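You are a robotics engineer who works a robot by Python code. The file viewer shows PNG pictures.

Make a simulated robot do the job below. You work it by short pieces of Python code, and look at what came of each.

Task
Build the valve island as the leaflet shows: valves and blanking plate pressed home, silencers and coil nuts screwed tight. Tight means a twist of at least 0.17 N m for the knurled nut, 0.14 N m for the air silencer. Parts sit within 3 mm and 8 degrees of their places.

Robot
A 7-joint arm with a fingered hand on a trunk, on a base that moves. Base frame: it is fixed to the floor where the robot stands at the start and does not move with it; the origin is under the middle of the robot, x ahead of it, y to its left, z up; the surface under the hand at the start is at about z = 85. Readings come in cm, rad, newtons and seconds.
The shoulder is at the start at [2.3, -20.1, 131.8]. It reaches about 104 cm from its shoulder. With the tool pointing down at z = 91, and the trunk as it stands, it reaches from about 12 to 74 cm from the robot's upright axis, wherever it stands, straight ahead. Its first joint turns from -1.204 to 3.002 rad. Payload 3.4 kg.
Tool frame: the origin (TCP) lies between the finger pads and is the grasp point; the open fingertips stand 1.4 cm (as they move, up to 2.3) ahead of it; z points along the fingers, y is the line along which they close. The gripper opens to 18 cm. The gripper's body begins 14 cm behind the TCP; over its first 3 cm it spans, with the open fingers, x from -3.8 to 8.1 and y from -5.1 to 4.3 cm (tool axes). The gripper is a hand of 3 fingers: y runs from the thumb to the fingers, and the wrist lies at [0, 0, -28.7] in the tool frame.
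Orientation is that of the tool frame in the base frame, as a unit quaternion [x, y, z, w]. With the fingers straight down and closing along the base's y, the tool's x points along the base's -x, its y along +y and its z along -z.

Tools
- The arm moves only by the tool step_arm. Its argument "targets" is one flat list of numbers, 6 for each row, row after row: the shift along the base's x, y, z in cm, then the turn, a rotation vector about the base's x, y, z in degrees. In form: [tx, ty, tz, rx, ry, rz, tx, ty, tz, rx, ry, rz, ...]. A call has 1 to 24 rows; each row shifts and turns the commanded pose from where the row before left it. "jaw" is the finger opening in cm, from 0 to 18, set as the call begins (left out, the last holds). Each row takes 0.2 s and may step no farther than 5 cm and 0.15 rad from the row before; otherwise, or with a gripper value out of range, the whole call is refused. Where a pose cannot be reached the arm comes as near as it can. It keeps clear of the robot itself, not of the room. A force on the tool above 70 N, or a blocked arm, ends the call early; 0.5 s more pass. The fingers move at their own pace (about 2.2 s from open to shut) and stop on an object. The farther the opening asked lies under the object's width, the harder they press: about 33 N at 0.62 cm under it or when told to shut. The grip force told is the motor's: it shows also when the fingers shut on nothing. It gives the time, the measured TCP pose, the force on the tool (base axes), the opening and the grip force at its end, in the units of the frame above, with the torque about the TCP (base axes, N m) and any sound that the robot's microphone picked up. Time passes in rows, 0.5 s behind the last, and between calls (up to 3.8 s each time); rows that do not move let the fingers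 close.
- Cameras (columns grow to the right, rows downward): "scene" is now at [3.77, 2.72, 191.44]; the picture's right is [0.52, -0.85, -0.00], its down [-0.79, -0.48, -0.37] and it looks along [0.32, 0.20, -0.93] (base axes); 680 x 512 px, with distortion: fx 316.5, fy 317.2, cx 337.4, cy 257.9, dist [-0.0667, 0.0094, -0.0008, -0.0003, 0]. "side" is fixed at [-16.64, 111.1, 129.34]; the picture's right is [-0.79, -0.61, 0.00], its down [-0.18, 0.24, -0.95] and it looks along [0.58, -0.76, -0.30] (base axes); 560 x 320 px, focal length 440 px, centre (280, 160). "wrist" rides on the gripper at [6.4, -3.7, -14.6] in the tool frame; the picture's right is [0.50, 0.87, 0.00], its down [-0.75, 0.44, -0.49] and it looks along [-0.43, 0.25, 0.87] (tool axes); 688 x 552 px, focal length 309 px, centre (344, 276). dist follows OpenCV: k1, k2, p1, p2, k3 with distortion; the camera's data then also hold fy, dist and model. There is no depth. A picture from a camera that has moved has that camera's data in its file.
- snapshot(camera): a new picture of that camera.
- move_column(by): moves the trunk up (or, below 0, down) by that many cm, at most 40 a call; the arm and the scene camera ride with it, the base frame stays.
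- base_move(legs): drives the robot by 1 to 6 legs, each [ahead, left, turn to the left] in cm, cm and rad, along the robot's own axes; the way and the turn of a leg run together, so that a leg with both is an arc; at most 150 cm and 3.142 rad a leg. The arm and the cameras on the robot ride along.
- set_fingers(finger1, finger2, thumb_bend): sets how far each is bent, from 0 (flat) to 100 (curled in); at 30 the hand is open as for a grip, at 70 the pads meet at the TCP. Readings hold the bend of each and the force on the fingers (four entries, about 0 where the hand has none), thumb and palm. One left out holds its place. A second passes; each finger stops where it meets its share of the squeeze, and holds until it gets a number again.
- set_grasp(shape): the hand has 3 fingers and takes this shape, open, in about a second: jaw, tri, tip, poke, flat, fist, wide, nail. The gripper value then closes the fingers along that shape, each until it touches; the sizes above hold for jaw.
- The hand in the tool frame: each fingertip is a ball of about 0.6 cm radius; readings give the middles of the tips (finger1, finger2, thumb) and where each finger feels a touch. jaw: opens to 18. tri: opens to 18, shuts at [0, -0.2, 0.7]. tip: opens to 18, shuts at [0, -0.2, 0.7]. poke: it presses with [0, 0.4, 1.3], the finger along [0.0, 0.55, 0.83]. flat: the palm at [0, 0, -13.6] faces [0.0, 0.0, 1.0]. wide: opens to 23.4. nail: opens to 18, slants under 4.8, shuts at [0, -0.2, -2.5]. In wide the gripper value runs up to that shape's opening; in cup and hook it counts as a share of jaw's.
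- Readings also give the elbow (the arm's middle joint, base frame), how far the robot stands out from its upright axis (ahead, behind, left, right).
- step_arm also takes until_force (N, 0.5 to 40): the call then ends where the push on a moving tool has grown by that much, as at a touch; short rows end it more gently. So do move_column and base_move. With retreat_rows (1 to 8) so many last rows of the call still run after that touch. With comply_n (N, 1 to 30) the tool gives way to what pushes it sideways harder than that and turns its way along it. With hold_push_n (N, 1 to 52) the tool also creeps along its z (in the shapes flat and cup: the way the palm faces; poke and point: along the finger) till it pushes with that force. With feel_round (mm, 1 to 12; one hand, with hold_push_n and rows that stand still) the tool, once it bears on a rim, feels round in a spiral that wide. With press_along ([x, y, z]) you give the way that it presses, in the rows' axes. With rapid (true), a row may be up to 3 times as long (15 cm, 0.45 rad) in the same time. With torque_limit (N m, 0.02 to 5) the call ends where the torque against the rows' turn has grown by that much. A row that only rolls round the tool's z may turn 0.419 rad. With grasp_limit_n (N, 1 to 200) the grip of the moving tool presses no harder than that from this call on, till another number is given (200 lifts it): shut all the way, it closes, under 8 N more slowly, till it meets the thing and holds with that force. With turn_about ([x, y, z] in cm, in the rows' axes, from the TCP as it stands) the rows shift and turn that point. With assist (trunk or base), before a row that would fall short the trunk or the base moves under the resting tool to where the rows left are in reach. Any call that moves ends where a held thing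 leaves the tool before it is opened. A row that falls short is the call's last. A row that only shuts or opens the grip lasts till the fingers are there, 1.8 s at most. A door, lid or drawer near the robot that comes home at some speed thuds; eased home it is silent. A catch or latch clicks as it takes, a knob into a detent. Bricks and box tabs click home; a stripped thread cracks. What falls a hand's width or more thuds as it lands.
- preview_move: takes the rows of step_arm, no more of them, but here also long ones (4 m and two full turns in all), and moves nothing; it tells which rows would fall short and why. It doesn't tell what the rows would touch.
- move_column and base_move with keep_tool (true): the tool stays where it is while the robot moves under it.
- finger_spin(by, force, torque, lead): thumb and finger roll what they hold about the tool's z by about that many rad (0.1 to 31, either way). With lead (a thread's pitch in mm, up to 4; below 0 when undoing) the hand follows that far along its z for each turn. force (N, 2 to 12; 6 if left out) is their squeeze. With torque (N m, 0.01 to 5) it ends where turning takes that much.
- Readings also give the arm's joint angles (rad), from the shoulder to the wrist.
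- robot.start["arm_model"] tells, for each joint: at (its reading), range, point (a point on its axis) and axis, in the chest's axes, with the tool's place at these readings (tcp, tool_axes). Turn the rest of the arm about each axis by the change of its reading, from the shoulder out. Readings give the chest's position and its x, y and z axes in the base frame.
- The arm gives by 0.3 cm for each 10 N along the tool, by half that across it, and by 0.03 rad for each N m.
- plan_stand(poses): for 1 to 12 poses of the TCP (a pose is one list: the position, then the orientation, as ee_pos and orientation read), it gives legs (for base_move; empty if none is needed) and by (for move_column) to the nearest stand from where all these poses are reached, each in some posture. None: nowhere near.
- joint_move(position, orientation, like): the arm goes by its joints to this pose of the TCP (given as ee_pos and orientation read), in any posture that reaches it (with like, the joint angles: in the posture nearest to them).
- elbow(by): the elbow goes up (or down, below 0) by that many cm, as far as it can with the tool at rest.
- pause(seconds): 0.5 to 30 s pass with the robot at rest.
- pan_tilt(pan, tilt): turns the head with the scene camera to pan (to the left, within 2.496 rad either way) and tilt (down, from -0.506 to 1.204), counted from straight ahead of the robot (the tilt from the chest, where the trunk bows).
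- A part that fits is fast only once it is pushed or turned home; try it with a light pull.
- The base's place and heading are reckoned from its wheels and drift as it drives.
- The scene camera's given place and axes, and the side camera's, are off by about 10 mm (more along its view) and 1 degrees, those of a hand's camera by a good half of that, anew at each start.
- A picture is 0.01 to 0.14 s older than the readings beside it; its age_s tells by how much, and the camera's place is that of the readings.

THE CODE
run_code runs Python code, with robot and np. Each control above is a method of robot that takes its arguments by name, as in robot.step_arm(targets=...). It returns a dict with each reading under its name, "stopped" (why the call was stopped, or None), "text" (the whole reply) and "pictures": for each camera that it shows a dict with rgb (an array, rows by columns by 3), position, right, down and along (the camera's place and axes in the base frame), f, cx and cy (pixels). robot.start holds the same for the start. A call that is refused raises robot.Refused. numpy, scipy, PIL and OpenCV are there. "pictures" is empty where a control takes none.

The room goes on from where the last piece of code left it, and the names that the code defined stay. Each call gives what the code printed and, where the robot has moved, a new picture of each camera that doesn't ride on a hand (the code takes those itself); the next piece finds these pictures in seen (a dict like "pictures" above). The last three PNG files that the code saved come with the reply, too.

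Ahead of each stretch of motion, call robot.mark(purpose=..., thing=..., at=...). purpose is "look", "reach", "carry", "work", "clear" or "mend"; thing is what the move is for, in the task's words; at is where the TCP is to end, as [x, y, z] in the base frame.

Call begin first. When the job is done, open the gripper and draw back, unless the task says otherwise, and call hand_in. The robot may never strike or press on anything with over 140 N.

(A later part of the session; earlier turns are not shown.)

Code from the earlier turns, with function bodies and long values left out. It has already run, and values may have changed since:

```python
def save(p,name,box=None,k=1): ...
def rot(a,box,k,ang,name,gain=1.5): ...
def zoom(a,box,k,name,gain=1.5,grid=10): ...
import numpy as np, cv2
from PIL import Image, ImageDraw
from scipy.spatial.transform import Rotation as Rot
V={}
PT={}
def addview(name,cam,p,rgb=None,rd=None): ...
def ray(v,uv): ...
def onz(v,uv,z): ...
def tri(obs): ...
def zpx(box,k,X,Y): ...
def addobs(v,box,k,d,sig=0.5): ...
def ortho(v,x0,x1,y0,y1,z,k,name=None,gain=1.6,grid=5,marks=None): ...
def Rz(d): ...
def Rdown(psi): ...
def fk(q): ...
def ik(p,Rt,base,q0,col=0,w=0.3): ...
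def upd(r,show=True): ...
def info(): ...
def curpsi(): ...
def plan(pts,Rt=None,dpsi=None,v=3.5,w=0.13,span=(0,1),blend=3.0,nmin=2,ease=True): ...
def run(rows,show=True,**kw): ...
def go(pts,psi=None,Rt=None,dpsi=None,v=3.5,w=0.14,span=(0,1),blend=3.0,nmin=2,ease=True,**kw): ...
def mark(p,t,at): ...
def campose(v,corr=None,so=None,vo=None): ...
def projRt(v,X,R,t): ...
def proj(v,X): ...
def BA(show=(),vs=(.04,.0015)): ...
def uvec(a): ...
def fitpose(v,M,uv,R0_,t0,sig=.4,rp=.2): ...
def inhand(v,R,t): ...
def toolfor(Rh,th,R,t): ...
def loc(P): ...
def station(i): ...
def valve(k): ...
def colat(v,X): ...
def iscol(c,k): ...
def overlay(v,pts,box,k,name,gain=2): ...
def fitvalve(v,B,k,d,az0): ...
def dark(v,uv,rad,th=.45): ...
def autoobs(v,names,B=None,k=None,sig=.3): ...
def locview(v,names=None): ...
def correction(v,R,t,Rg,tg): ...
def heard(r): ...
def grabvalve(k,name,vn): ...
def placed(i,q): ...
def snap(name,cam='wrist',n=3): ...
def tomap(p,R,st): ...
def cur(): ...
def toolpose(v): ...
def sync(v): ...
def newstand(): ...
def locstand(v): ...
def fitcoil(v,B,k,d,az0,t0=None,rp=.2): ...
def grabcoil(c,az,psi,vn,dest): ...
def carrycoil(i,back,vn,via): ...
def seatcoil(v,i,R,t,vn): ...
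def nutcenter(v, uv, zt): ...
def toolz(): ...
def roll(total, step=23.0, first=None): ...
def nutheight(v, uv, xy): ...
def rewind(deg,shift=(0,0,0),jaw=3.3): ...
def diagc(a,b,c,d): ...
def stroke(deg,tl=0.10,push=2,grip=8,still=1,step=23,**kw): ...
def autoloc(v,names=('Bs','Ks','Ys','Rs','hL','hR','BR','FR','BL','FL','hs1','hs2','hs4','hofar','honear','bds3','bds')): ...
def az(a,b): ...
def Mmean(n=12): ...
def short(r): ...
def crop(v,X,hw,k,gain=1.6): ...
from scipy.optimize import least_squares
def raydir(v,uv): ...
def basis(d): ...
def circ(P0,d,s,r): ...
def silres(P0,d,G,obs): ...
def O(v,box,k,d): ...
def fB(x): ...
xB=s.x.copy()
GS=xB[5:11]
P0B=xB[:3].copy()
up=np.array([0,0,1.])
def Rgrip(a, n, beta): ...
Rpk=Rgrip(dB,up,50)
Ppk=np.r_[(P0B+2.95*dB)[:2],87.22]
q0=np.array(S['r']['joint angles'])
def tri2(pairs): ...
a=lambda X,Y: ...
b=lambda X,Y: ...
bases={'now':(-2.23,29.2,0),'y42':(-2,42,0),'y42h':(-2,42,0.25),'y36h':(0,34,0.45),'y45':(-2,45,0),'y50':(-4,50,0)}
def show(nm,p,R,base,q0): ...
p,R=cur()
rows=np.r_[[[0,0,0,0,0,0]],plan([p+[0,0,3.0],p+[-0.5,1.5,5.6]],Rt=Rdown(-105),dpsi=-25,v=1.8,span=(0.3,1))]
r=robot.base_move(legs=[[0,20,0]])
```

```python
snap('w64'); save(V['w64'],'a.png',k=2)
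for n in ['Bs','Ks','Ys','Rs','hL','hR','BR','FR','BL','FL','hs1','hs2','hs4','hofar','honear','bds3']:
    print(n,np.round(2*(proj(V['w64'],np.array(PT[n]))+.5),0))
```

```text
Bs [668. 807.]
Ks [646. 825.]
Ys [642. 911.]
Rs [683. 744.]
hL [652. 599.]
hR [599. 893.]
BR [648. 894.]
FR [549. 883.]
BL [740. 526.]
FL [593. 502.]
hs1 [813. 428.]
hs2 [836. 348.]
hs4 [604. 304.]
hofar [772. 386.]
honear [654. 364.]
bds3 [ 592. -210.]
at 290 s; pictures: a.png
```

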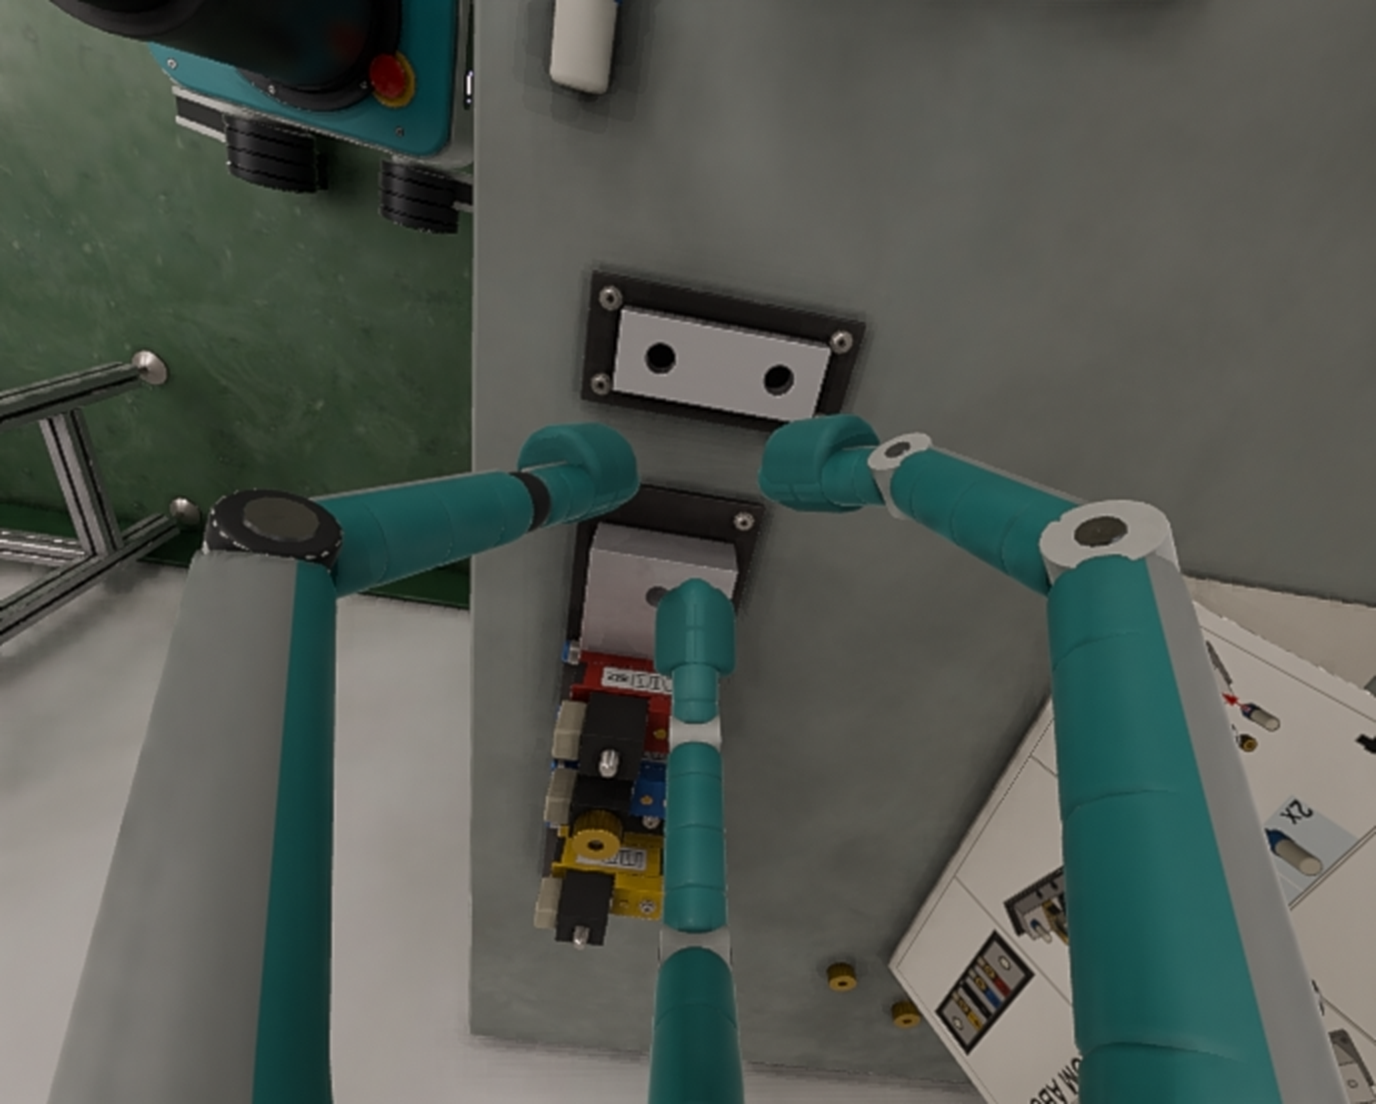

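```python
autoobs('w64',{'hs2':(841,342),'hs4':(610,297),'hofar':(778,380),'honear':(660,357),'BL':(743,521),'Ys':(647,906),'nut2':(842,983),'nut3':(905,1020)})
addobs('w64',(0,0),2,{'Rst':(607,771),'Yst':(580,944)},sig=0.8)
locstand('w64'); print(toolpose('w64')); print(cur())
PT['hs3']=onz(V['w64'],np.array([600,383])/2-0.5,85.46); print(PT['hs3'])
print([onz(V['w64'],np.array(q)/2-0.5,86.58).round(2) for q in [(622,308),(830,347),(815,418),(614,391)]])
print([onz(V['w64'],np.array(q)/2-0.5,85.3).round(2) for q in [(594,270),(866,323),(583,398)]])
sync('w64')
u=-Rpk[:,2]
hov=Ppk+3.0*u+[0,0,1.8]
p,R=cur()
rows=plan([[37,39.5,97.5],hov],Rt=Rpk,v=2.0,w=0.14)
print(len(rows)); print(np.round(rows,2))
print(robot.preview_move(targets=[float(x) for x in np.ravel(rows[:24])])['text'])
```

```text
[('hs2', [0.3, 0.6]), ('hs4', [0.2, 0.9]), ('hofar', [0.3, 0.1]), ('honear', [0.3, 0.7]), ('BL', [0.6, 1.2]), ('Ys', [1.7, -0.5]), ('nut2', [0.3, 0.4]), ('nut3', [1.1, 0.7])]
stand off [-0.125 -0.41  -0.006] view [-0.003 -0.006  0.077  0.002  0.003 -0.   ] [('hs2', 0.3), ('hs4', 0.2), ('hofar', 0.2), ('honear', 0.2), ('BL', 1.0), ('Ys', 2.6), ('nut2', 0.4), ('nut3', 0.3), ('Rst', 0.6), ('Yst', 0.6)]
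(array([ 41.105,  33.963, 101.718]), array([[ 0.262,  0.965,  0.   ],
       [ 0.965, -0.262, -0.003],
       [-0.003,  0.001, -1.   ]]))
(array([ 40.967,  33.762, 101.73 ]), array([[ 0.263,  0.965, -0.001],
       [ 0.965, -0.263, -0.006],
       [-0.006,  0.001, -1.   ]]))
[36.589 32.584 85.46 ]
[array([36.99, 36.41, 86.58]), array([46.51, 37.24, 86.58]), array([47.03, 33.96, 86.58]), array([37.39, 32.7 , 86.58])]
[array([35.34, 37.46, 85.3 ]), array([48.06, 38.53, 85.3 ]), array([35.9 , 31.59, 85.3 ])]
13
[[-0.26  0.36 -0.27  1.36  1.1  -2.18]
 [-0.59  0.8  -0.61  3.05  2.47 -4.91]
 [-0.73  0.98 -0.75  3.73  3.01 -6.  ]
 [-0.73  0.98 -0.75  3.73  3.01 -6.  ]
 [-0.72  0.96 -0.77  3.73  3.01 -6.  ]
 [-0.7   0.87 -0.88  3.73  3.01 -6.  ]
 [-0.68  0.76 -1.    3.73  3.01 -6.  ]
 [-0.64  0.65 -1.1   3.73  3.01 -6.  ]
 [-0.6   0.54 -1.18  3.73  3.01 -6.  ]
 [-0.59  0.52 -1.19  3.73  3.01 -6.  ]
 [-0.59  0.52 -1.19  3.73  3.01 -6.  ]
 [-0.39  0.34 -0.78  2.44  1.97 -3.92]
 [-0.16  0.14 -0.32  1.    0.81 -1.62]]
every row is in reach
fingertips at the last pose, as now bent (base frame): [[35.8, 42.5, 89.5], [31.4, 42.2, 89.6], [33.4, 44.7, 92.4]]
at 290 s; pictures: scene, side
```

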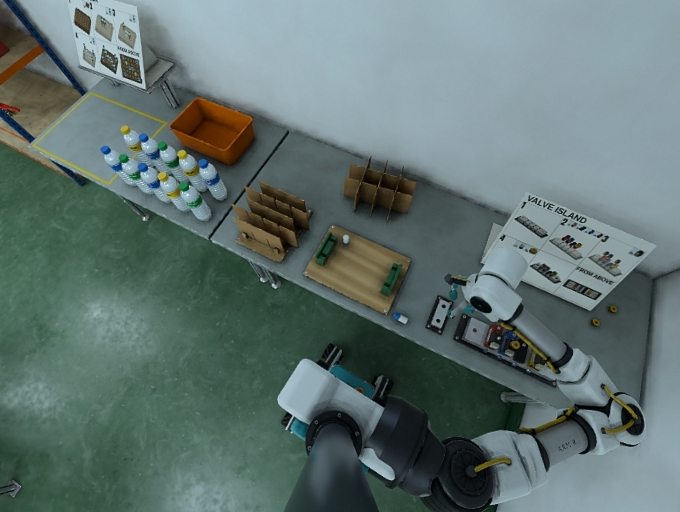

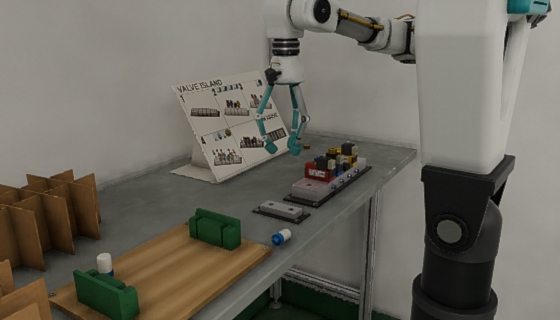

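```python
def intool(v,uv,n,c):
    P,R=toolpose(v); t,d=raydir(v,np.array(uv,float)); t=R.T@(t-P); d=R.T@d
    s=(c-t@n)/(d@n); return t+s*d
for nm,q,c in [('knuckle cap',(280,515),0.9),('kn edge a',(210,530),0.9),('kn edge b',(342,535),0.9),('distal joint',(538,497),0),('link lower edge',(340,597),0),('link upper edge',(320,497),0),('link2 lower',(520,530),0),('link2 upper',(510,472),0),('pad inner',(640,470),0),('pad outer',(520,460),0),('pad far',(590,424),0)]:
    print(nm,intool('w64',np.array(q)/2-0.5,np.array([1.,0,0]),c).round(2))
def fingerpts(P,R,r):
    out={}
    for nm,a in [('f1',30),('f2',150),('th',-90)]:
        e=np.array([np.cos(np.radians(a)),np.sin(np.radians(a)),0])
        out[nm]=[P+R@(e*rr+[0,0,z]) for rr,z in [(r+0.38,0.66),(r+2.2,-1.6),(5.9+0.55*(r-2.5)+1.2,-6.3)]]
    return out
for k,v in fingerpts(Ppk,Rpk,2.5).items(): print(k,np.round(v,1).tolist())
```

```text
knuckle cap [ 0.9  -6.49 -7.33]
kn edge a [ 0.9  -6.83 -8.07]
kn edge b [ 0.9  -5.8  -7.19]
distal joint [ 0.   -3.94 -2.13]
link lower edge [ 0.   -5.56 -7.25]
link upper edge [ 0.  -6.8 -5.4]
link2 lower [ 0.   -3.94 -3.67]
link2 upper [ 0.   -4.7  -1.68]
pad inner [ 0.   -1.86  2.09]
pad outer [ 0.   -4.67 -0.91]
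pad far [ 0.   -3.64  3.45]
f1 [[36.1, 44.4, 85.7], [37.8, 42.2, 86.4], [40.1, 38.0, 88.6]]
f2 [[31.1, 44.1, 85.7], [29.7, 41.7, 86.4], [27.9, 37.2, 88.6]]
th [[33.4, 47.0, 89.0], [33.5, 46.5, 91.8], [33.6, 44.4, 96.7]]
at 290 s; pictures: none, as the robot has not moved
```

```python
r=run(rows,jaw=3.8); info(); heard(r)
snap('w65'); save(V['w65'],'a.png',k=2)
```

```text
t 294.3 pos [33.55, 42.54, 90.9] psi -176.09 z [-0.049  0.764 -0.644] F [-0.1, -0.2, 0.7] M [-0.04, 0.0, -0.01] gap 4.02 gf 0.0 stopped None
q [0.604, 1.19, -1.101, 2.318, 1.627, -0.773, 2.295] elbow [11.34, -5.5, 118.94] base [-2.19, 48.99, 0.01] out [44.9, 28.0, 25.9, 63.0] trunk [-42.7, 11.5]
tips [[2.23, 1.27, 0.72], [-2.07, 1.18, 0.72], [0.05, -2.51, 0.75]] ff [0.1, 0.0, 0.1, 0.0, 0.0, 0.0] bend [62.0, 62.0, 61.0]
at 294 s; pictures: scene, side, a.png
```

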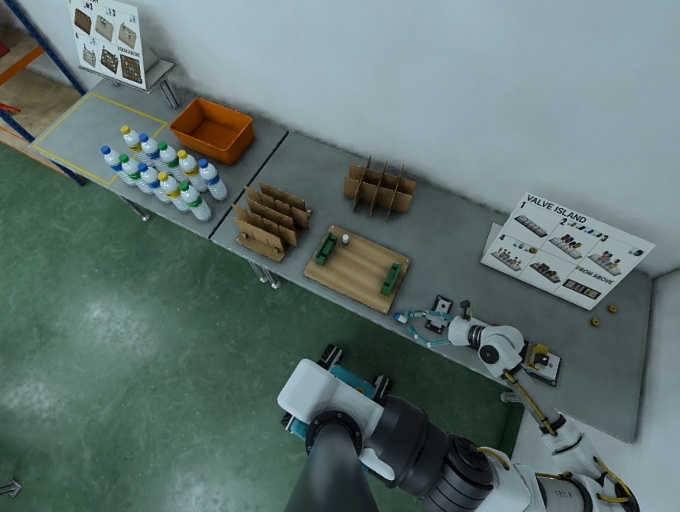

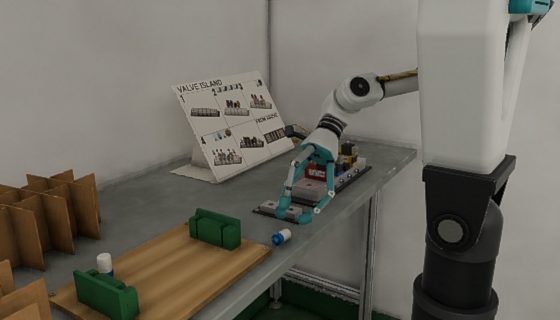

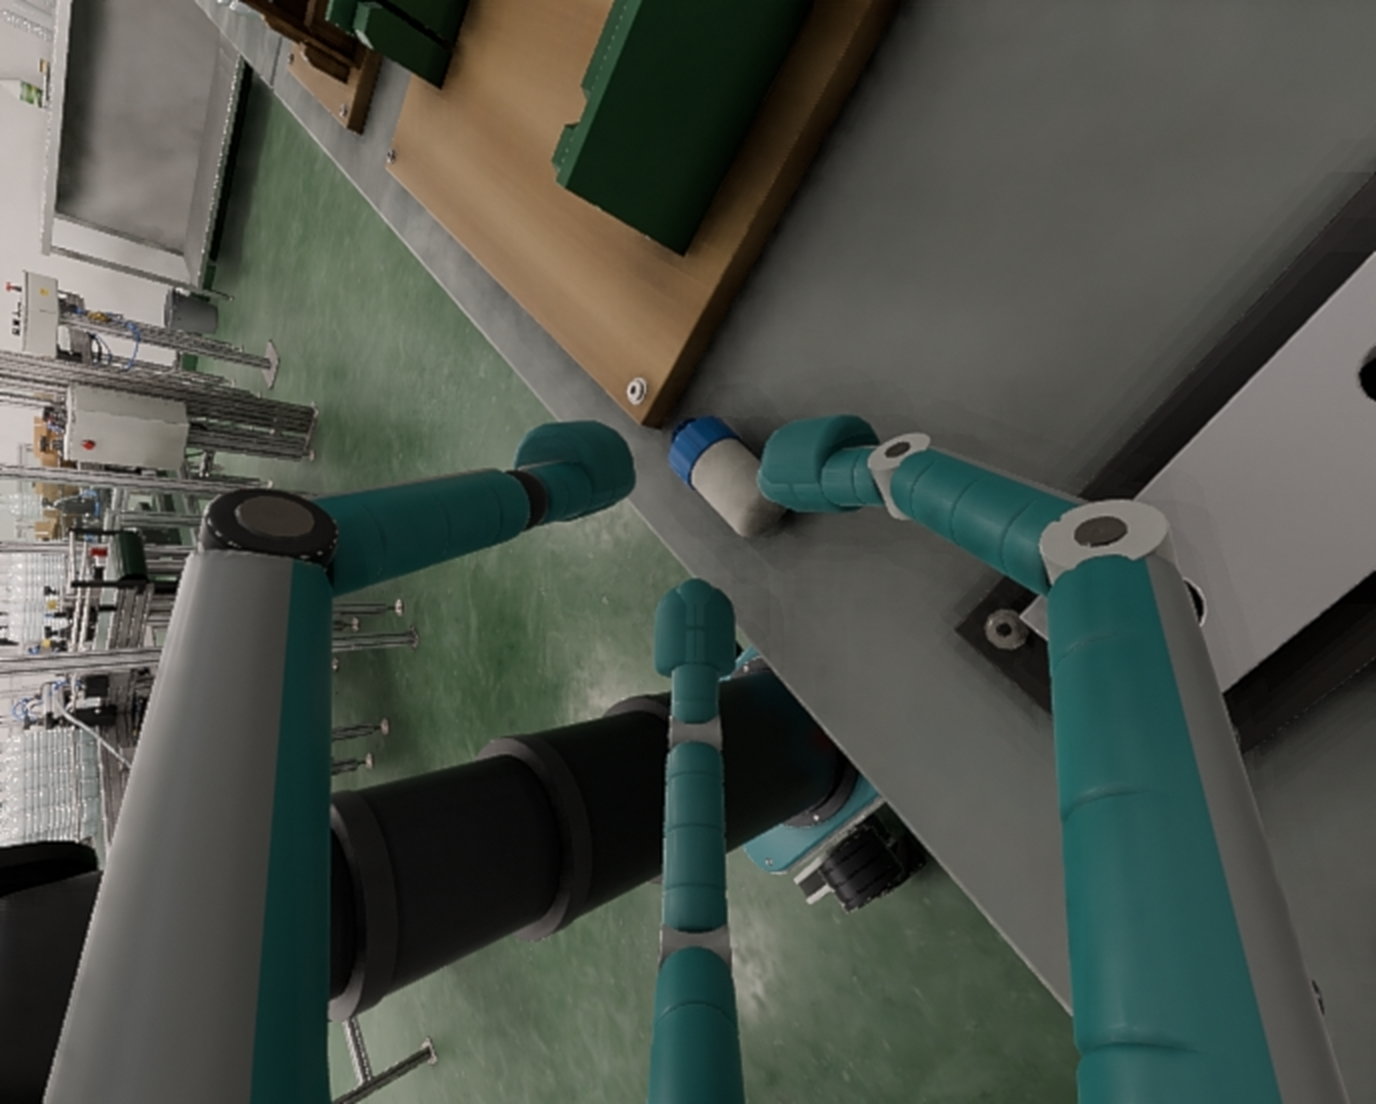

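```python
autoobs('w65',{'bds3':(636,390),'hs4':(1005,630)})
locview('w65'); print(toolpose('w65'))
zoom(V['w65'],(310,185,410,285),10,'a.png',gain=2.0)
from PIL import ImageDraw
def drawsil(v,P0,d,box,k,file,G=None):
    G=GS if G is None else G
    im=Image.open(file).convert('RGB'); dr=ImageDraw.Draw(im)
    Lt,Lc,L,rt,rc,rw=G
    for s_,r_ in [(-Lt,rt),(0,rc),(Lc,rw),(L-0.08,rw-0.08)]:
        U=(proj(V[v],circ(P0,d,s_,r_))-np.array(box[:2])+0.5)*k
        dr.line([tuple(x) for x in U],fill=(255,0,0))
    im.save(file)
dB3=np.array([np.cos(xB[3])*np.cos(xB[4]),np.sin(xB[3])*np.cos(xB[4]),np.sin(xB[4])])
drawsil('w65',P0B,dB3,(310,185),10,'a.png')
```

```text
[('bds3', [-1.4, 0.0]), ('hs4', [-0.3, -0.1])]
view off [ 0.086 -0.017  0.029  0.    -0.    -0.001] [('bds3', 0.0), ('hs4', 0.0)]
(array([33.801, 42.285, 90.732]), array([[ 0.998,  0.044, -0.042],
       [ 0.061, -0.645,  0.762],
       [ 0.007, -0.763, -0.646]]))
at 294 s; pictures: a.png
```

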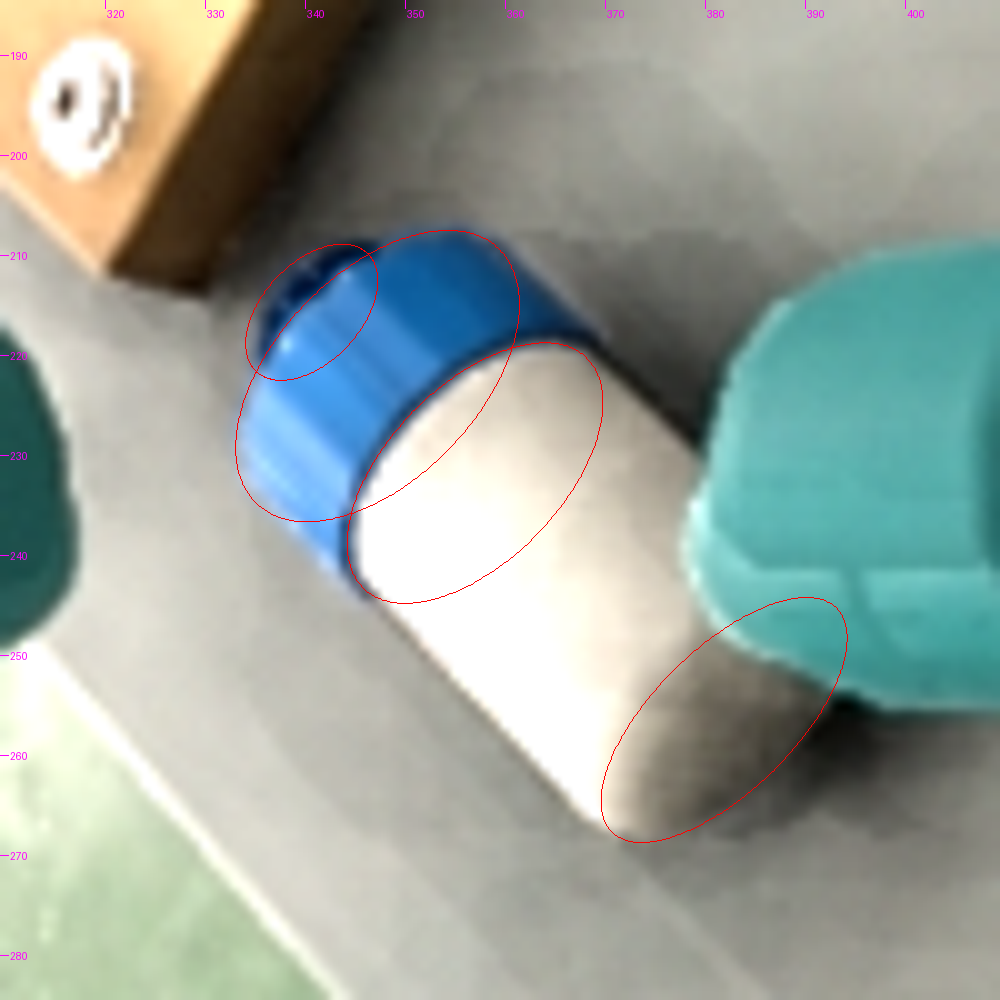

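```python
sync('w65')
rows=plan([Ppk+[0.02,-0.25,1.7],Ppk+[0,0,0.55]],Rt=Rpk,v=1.2,blend=1.0)
print(np.round(rows,2))
rows=np.r_[rows,[[0,0,-0.15,0,0,0]]*6]
r=run(rows,until_force=2.2); info(); print(r['touch']); heard(r)
snap('w66'); save(V['w66'],'a.png',k=2); zoom(V['w66'],(280,190,420,330),7,'b.png',gain=2.0)
```

```text
[[-0.02  0.27 -0.22  0.02  0.04 -0.01]
 [-0.05  0.6  -0.51  0.05  0.08 -0.02]
 [-0.07  0.73 -0.62  0.06  0.1  -0.02]
 [-0.05  0.58 -0.75  0.06  0.1  -0.02]
 [-0.01  0.17 -0.6   0.04  0.06 -0.01]
 [-0.    0.05 -0.25  0.02  0.03 -0.01]]
t 297.6 pos [33.37, 45.1, 87.1] psi -176.37 z [-0.051  0.768 -0.639] F [0.4, -0.6, 0.7] M [-0.02, 0.0, 0.01] gap 4.02 gf 0.0 stopped None
q [0.585, 1.107, -1.175, 2.258, 1.536, -0.73, 2.316] elbow [12.53, -4.16, 116.09] base [-2.19, 48.99, 0.01] out [44.8, 28.0, 25.9, 61.4] trunk [-42.7, 11.5]
tips [[2.23, 1.17, 0.71], [-2.07, 1.18, 0.72], [0.05, -2.51, 0.75]] ff [0.4, 0.0, 0.0, 0.0, 0.0, 0.1] bend [62.0, 62.0, 61.0]
[[1.98, 1.59, 1.42], None, None]
at 298 s; pictures: scene, side, a.png, b.png
```

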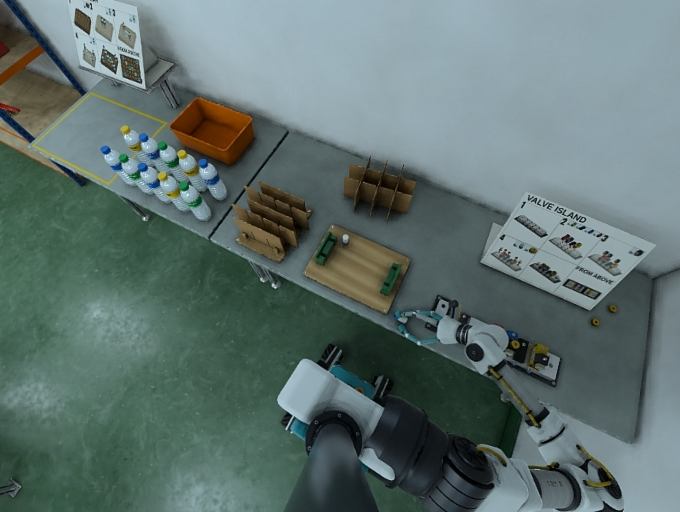

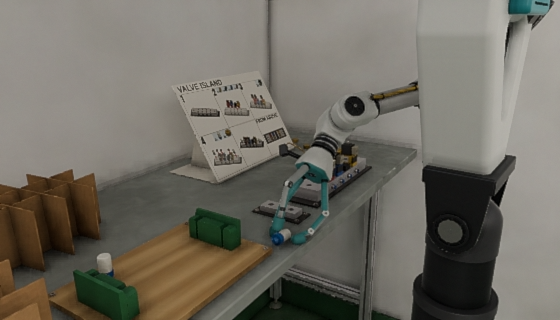

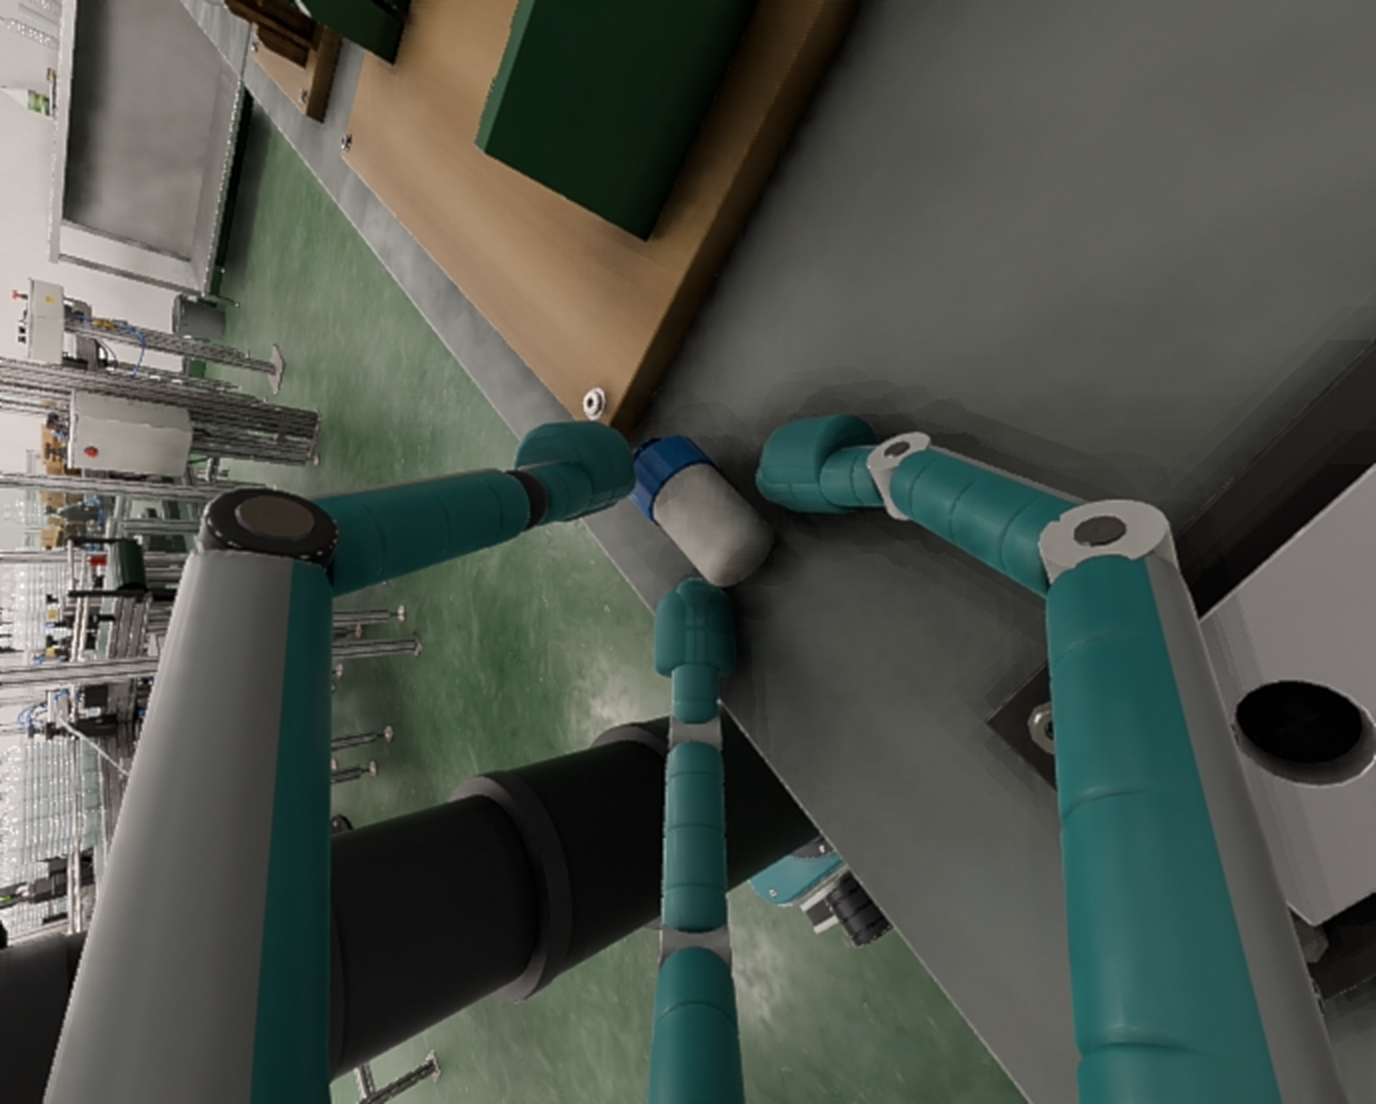

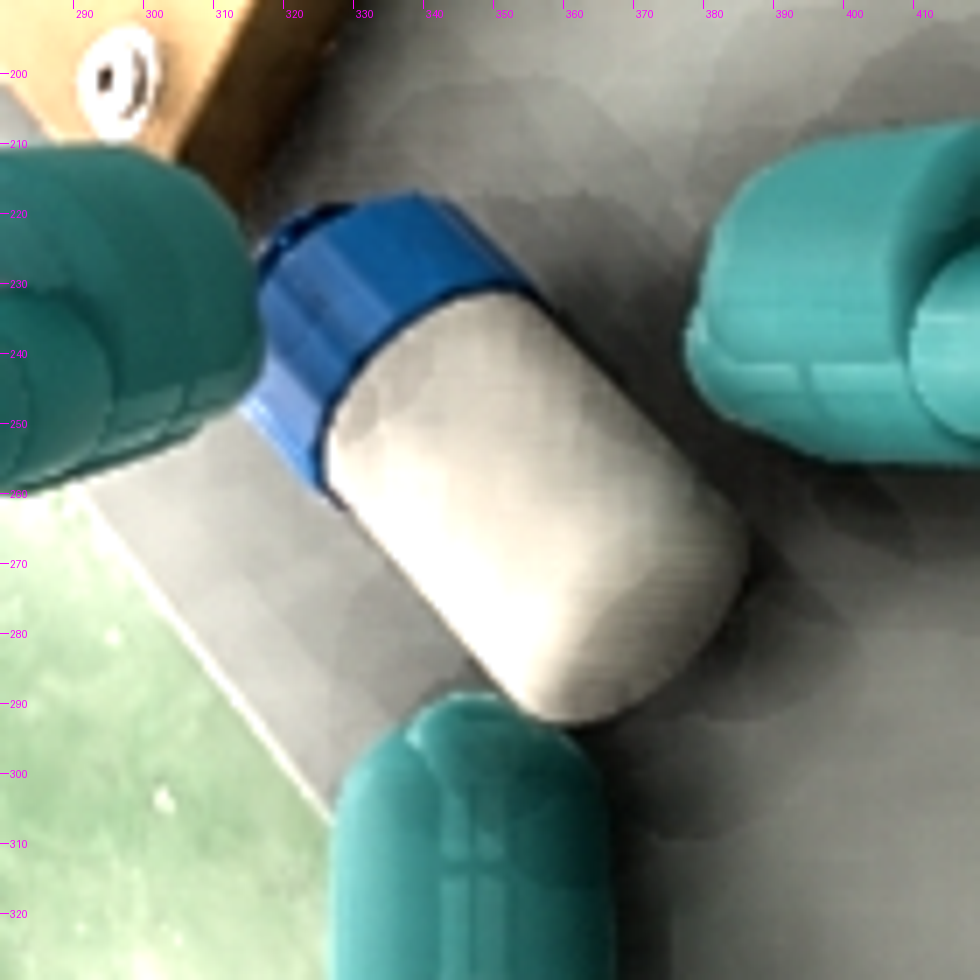

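```python
def fitsil(v,obs,P0,d0,wp=0.3,wd=0.3):
    a,b=basis(d0)
    def f(x):
        d=d0+x[3]*a+x[4]*b; d=d/np.linalg.norm(d)
        return np.r_[silres(P0+x[:3],d,GS,obs),x[:3]/wp*0.3,x[3:]/wd*0.3]
    s=least_squares(f,np.zeros(5),loss='soft_l1',f_scale=0.5)
    d=d0+s.x[3]*a+s.x[4]*b; d/=np.linalg.norm(d); P=P0+s.x[:3]
    Pt,Rt=toolpose(v)
    print('res',np.round(s.fun[:-5],1)); print('shoulder',P.round(2),'axis',d.round(3),'| in tool',(Rt.T@(P-Pt)).round(2),(Rt.T@d).round(3))
    return P,d,Rt.T@(P-Pt),Rt.T@d
ob=O('w66',(280,190),7,{'w':[(400,562),(480,657),(600,360),(680,455)],'c':[(280,445),(480,240)],'wb':[(328,450),(350,385),(420,320),(500,292)],'cb':[(410,195),(350,208),(290,255)],'top':[(750,550),(720,630),(640,703),(560,725)]})
res=fitsil('w66',ob,P0B,dB3,wp=0.15,wd=0.03)
Pt,dt=res[2],res[3]
for s_ in (1.2,2,3,4): print(s_,(Pt+s_*dt).round(2))
print(toolpose('w66')[0])
```

```text
res [-0.3 -0.2  0.8 -0.4 -0.3 -1.6 -0.2  0.2 -0.2 -0.1 -0.2  0.5  0.3 -0.3  0.1  0.3  0. ]
shoulder [33.37 47.71 86.12] axis [ 0.052 -0.998 -0.028] | in tool [ 0.   -1.14  2.94] [-0.003  0.661 -0.75 ]
1.2 [-0.   -0.35  2.04]
2 [-0.    0.18  1.44]
3 [-0.01  0.84  0.69]
4 [-0.01  1.5  -0.07]
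[33.542 44.723 87.116]
at 298 s; pictures: none, as the robot has not moved
```

```python
r=run([[0,0,0,0,0,0]]*3,jaw=0,grasp_limit_n=7); info(); print(r['touch']); heard(r)
snap('w67'); zoom(V['w67'],(280,190,420,330),7,'b.png',gain=2.0)
```

```text
t 299.5 pos [33.38, 45.1, 87.1] psi -176.32 z [-0.053  0.771 -0.635] F [-0.3, -0.4, 1.5] M [0.03, -0.01, 0.0] gap 1.94 gf 7.0 stopped None
q [0.585, 1.107, -1.173, 2.258, 1.538, -0.73, 2.314] elbow [12.53, -4.16, 116.09] base [-2.19, 48.99, 0.01] out [44.8, 28.0, 25.9, 61.4] trunk [-42.7, 11.5]
tips [[1.4, 0.75, 0.65], [-1.61, 0.64, 0.7], [0.03, -1.23, 0.55]] ff [6.4, 6.3, 0.0, 0.1, 4.4, 0.0] bend [66.0, 65.0, 66.0]
[[0.92, 0.7, 0.61], [-1.24, 0.69, 0.67], [-0.02, -1.08, 1.02]]
at 299 s; pictures: scene, side, b.png
```

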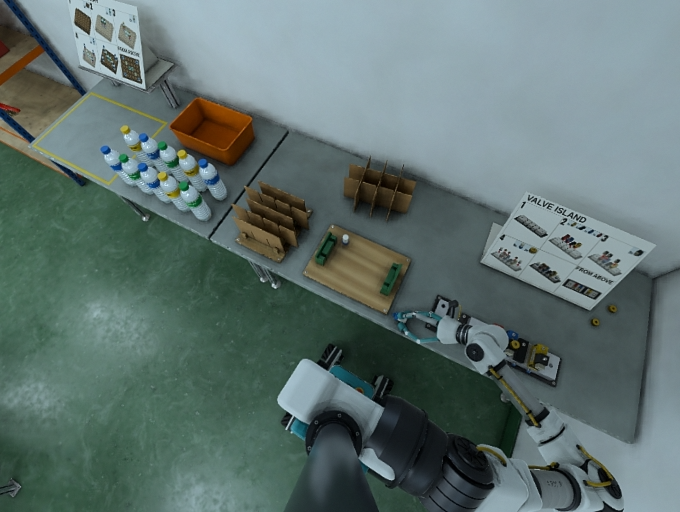

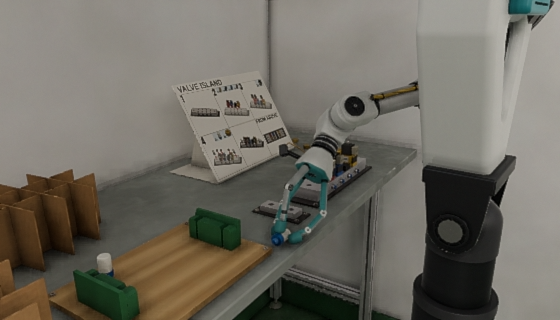

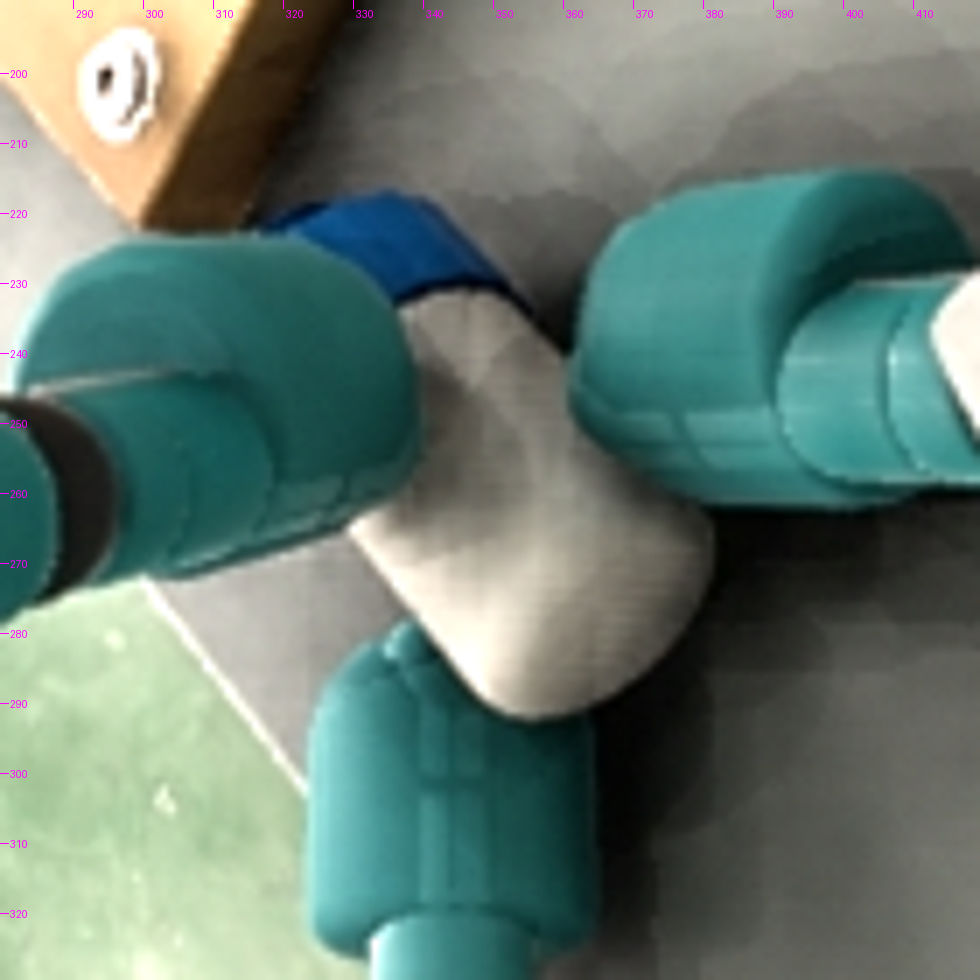

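```python
mark('carry','air silencer',[39.0,34.5,89.8])
r=run([[0,0,0.2,0,0,0],[0,0,0.4,0,0,0],[0,-0.1,0.7,0,0,0],[0,-0.2,0.7,0,0,0]]); info(); print(r['touch']); heard(r)
snap('w68'); zoom(V['w68'],(280,190,420,330),7,'b.png',gain=2.0); zoom(robot.snapshot(camera='side')['pictures']['side'],(250,195,330,265),12,'a.png',gain=1.8)
```

```text
t 300.8 pos [33.27, 44.8, 89.05] psi -176.37 z [-0.054  0.768 -0.638] F [-0.3, 0.4, -0.5] M [-0.02, -0.02, -0.02] gap 1.86 gf 7.0 stopped None
q [0.602, 1.133, -1.154, 2.295, 1.555, -0.747, 2.34] elbow [12.4, -4.39, 117.36] base [-2.19, 48.99, 0.01] out [44.8, 28.0, 25.9, 61.9] trunk [-42.7, 11.5]
tips [[1.4, 0.75, 0.65], [-1.43, 0.7, 0.67], [0.01, -1.13, 0.6]] ff [7.4, 7.3, 0.0, 0.0, 2.3, 0.0] bend [66.0, 65.0, 67.0]
[[0.92, 0.75, 0.73], [-1.11, 0.76, 0.71], [0.01, -0.74, 0.78]]
at 301 s; pictures: scene, side, b.png, a.png
```

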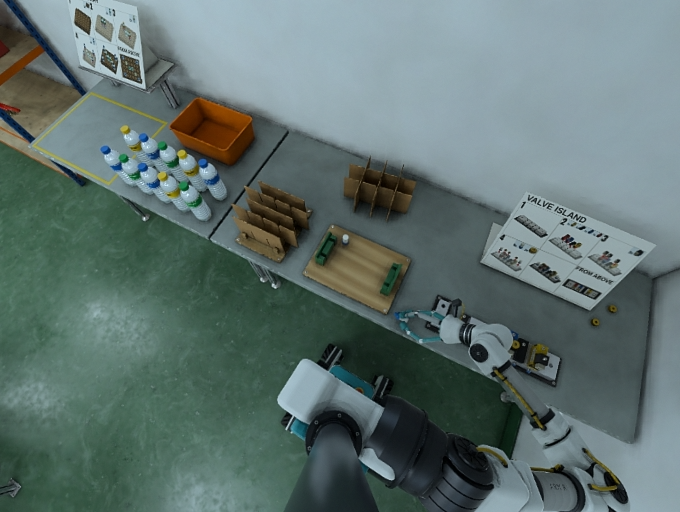

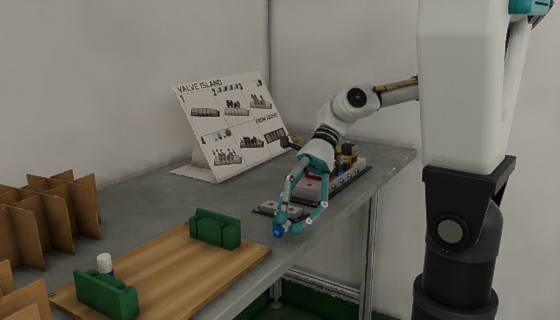

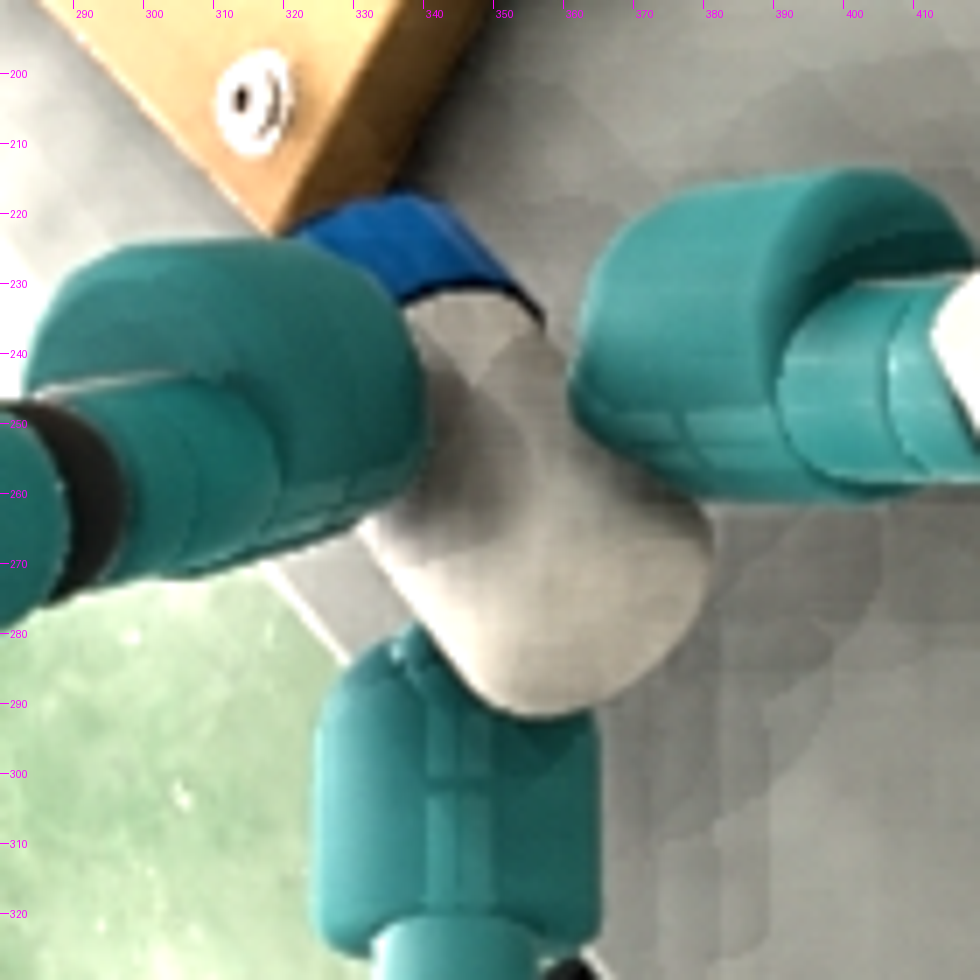

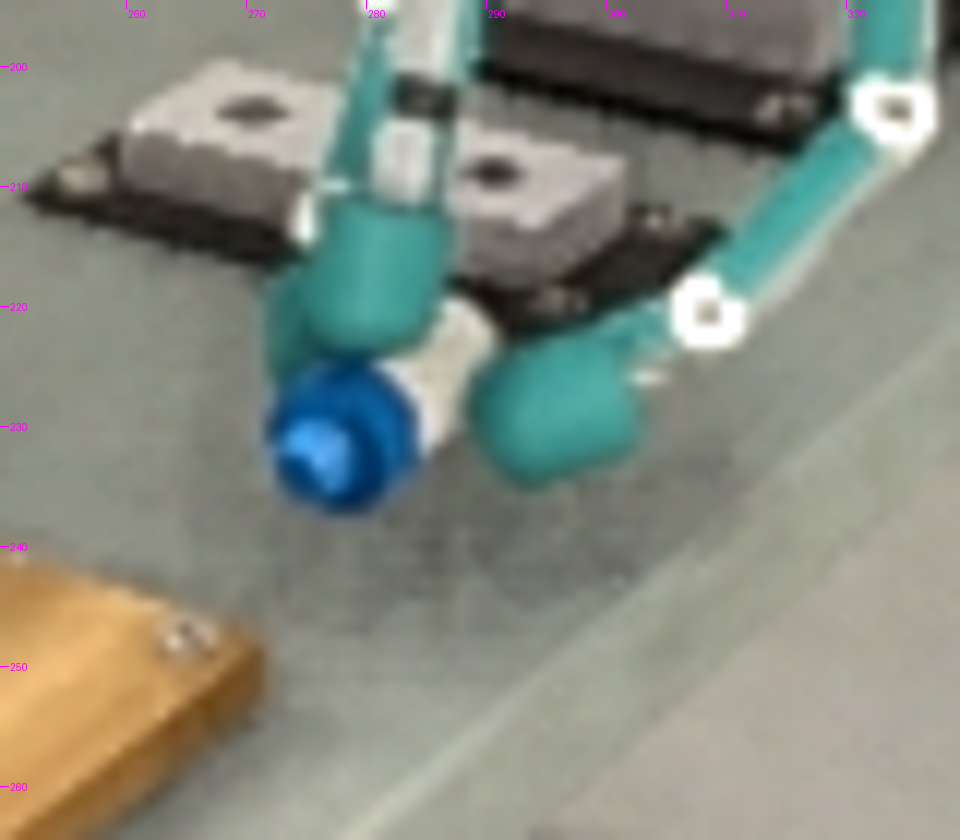

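```python
Pt,Rt=toolpose('w68')
ob=O('w68',(280,190),7,{'w':[(380,545),(440,630),(690,490),(548,345)],'c':[(480,235),(520,280)],'wb':[(410,305),(450,291),(490,292),(530,312)],'cb':[(400,192),(350,203),(305,228)],'top':[(714,550),(690,630),(620,695),(540,717),(480,690)]})
res=fitsil('w68',ob,Pt+Rt@np.array([-0.05,-1.0,3.0]),Rt@np.array([-0.03,0.62,-0.785]),wp=0.2,wd=0.1)
hP,hd=res[2],res[3]
print('tilt',np.degrees(np.arccos(-hd[2])))
for s_ in (1.2,2,3,4): print(s_,(hP+s_*hd).round(2))
zoom(V['w68'],(280,190,420,330),7,'b.png',gain=2.0); drawsil('w68',res[0],res[1],(280,190),7,'b.png')
```

```text
res [-1.6 -1.3  0.3 -1.  -0.2 -0.2 -0.2 -0.1 -0.3  0.2  0.3  0.2  0.1 -0.3  0.2  0.4 -0.2  0.9]
shoulder [33.27 47.63 87.85] axis [ 0.054 -0.995  0.078] | in tool [-0.12 -1.13  3.19] [ 0.     0.577 -0.817]
tilt 35.24186726869677
1.2 [-0.12 -0.43  2.21]
2 [-0.12  0.03  1.56]
3 [-0.12  0.6   0.74]
4 [-0.12  1.18 -0.07]
at 301 s; pictures: b.png
```

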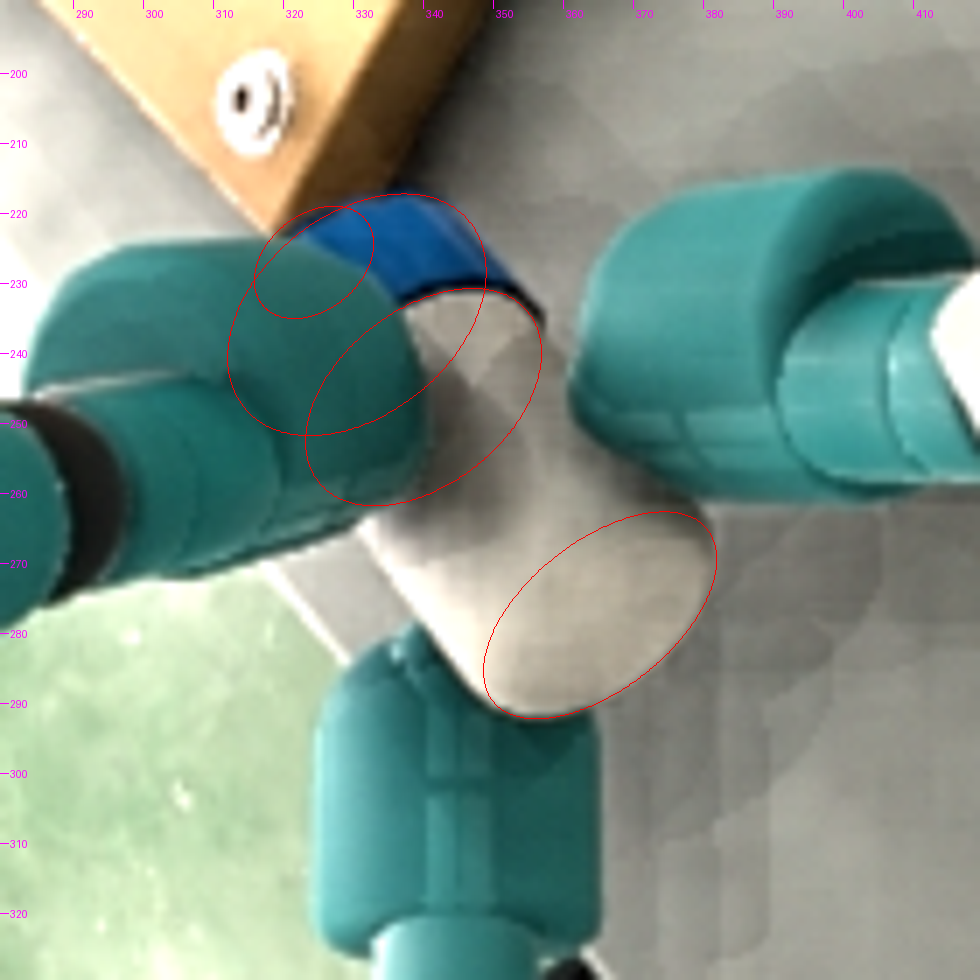

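```python
def Rupright(hd,xaz):
    # tool orientation that brings hd (tool) to 'up', tool x as near as may be to azimuth xaz
    ex=np.array([1.,0,0]); ex=ex-(ex@hd)*hd; ex/=np.linalg.norm(ex)
    A=np.c_[ex,hd,np.cross(ex,hd)]
    X=np.r_[uvec(xaz)[:2],0]; B=np.c_[X,up,np.cross(X,up)]
    return B@A.T
def rollpath(pts,Rt,roll_deg,n,blend=3.0,span=(0,1)):
    p0,Rc=cur()
    base=plan(pts,v=0.15,blend=blend,ease=False); X=np.r_[[np.zeros(3)],np.cumsum(base[:,:3],0)]
    L=np.r_[0,np.cumsum(np.linalg.norm(np.diff(X,axis=0),axis=1))]
    w=np.ones(n); w[0]=w[-1]=0.35; w[1]=w[-2]=0.8; s=np.r_[0,np.cumsum(w)]/w.sum()
    P=np.stack([np.interp(s*L[-1],L,X[:,i]) for i in range(3)],1)
    Rr=lambda a:Rot.from_rotvec([0,0,np.radians(a)]).as_matrix()
    rest=Rot.from_matrix(Rt@(Rc@Rr(roll_deg)).T).as_rotvec()
    e=np.clip((s-span[0])/(span[1]-span[0]),0,1)
    Rs=[Rot.from_rotvec(rest*k).as_matrix()@Rc@Rr(roll_deg*k) for k in e]
    rv=[np.degrees(Rot.from_matrix(Rs[i+1]@Rs[i].T).as_rotvec()) for i in range(n)]
    return np.c_[np.diff(P,axis=0),rv]
Rpl=Rupright(hd,184.95); print(Rpl.round(3))
sh=PT['honear']+np.array([0,0,0.85+1.4])
Ppl=sh-Rpl@hP; print(Ppl)
p,R=cur(); print(p)
rows=rollpath([p+[0.3,-0.8,3.0],[37.5,37,93.6],Ppl],Rpl,-180,24,blend=3)
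print(np.round(rows,2), np.linalg.norm(rows[:,3:],axis=1).max())
print(robot.preview_move(targets=[float(x) for x in np.ravel(rows[:24])])['text'])
```

```text
[[-0.996 -0.07  -0.05 ]
 [-0.086  0.814  0.575]
 [ 0.     0.577 -0.817]]
[39.121 33.786 92.079]
[33.365 44.451 89.05 ]
[[ 0.02 -0.06  0.22 -0.1  -2.19  1.84]
 [ 0.05 -0.13  0.49 -0.22 -4.98  4.23]
 [ 0.06 -0.16  0.62 -0.27 -6.17  5.35]
 [ 0.09 -0.22  0.59 -0.27 -6.1   5.42]
 [ 0.18 -0.36  0.5  -0.27 -6.04  5.49]
 [ 0.24 -0.45  0.38 -0.27 -5.98  5.56]
 [ 0.28 -0.5   0.29 -0.27 -5.91  5.63]
 [ 0.3  -0.52  0.22 -0.27 -5.84  5.7 ]
 [ 0.31 -0.54  0.17 -0.27 -5.78  5.77]
 [ 0.31 -0.54  0.14 -0.26 -5.71  5.84]
 [ 0.31 -0.54  0.13 -0.26 -5.64  5.9 ]
 [ 0.31 -0.54  0.13 -0.26 -5.57  5.97]
 [ 0.31 -0.55  0.12 -0.26 -5.5   6.03]
 [ 0.31 -0.55  0.1  -0.26 -5.43  6.1 ]
 [ 0.31 -0.55  0.07 -0.26 -5.36  6.16]
 [ 0.31 -0.56  0.03 -0.26 -5.29  6.22]
 [ 0.31 -0.56 -0.01 -0.26 -5.21  6.28]
 [ 0.3  -0.56 -0.06 -0.26 -5.14  6.34]
 [ 0.29 -0.56 -0.13 -0.26 -5.06  6.4 ]
 [ 0.28 -0.54 -0.2  -0.27 -4.99  6.46]
 [ 0.27 -0.53 -0.25 -0.27 -4.91  6.52]
 [ 0.27 -0.53 -0.25 -0.27 -4.84  6.58]
 [ 0.21 -0.42 -0.2  -0.22 -3.81  5.3 ]
 [ 0.09 -0.18 -0.09 -0.09 -1.65  2.33]] 8.169081296905253
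every row is in reach
fingertips at the last pose, as now bent (base frame): [[37.6, 34.9, 91.9], [40.5, 35.2, 92.0], [39.2, 33.5, 91.0]]
at 301 s; pictures: scene, side
```

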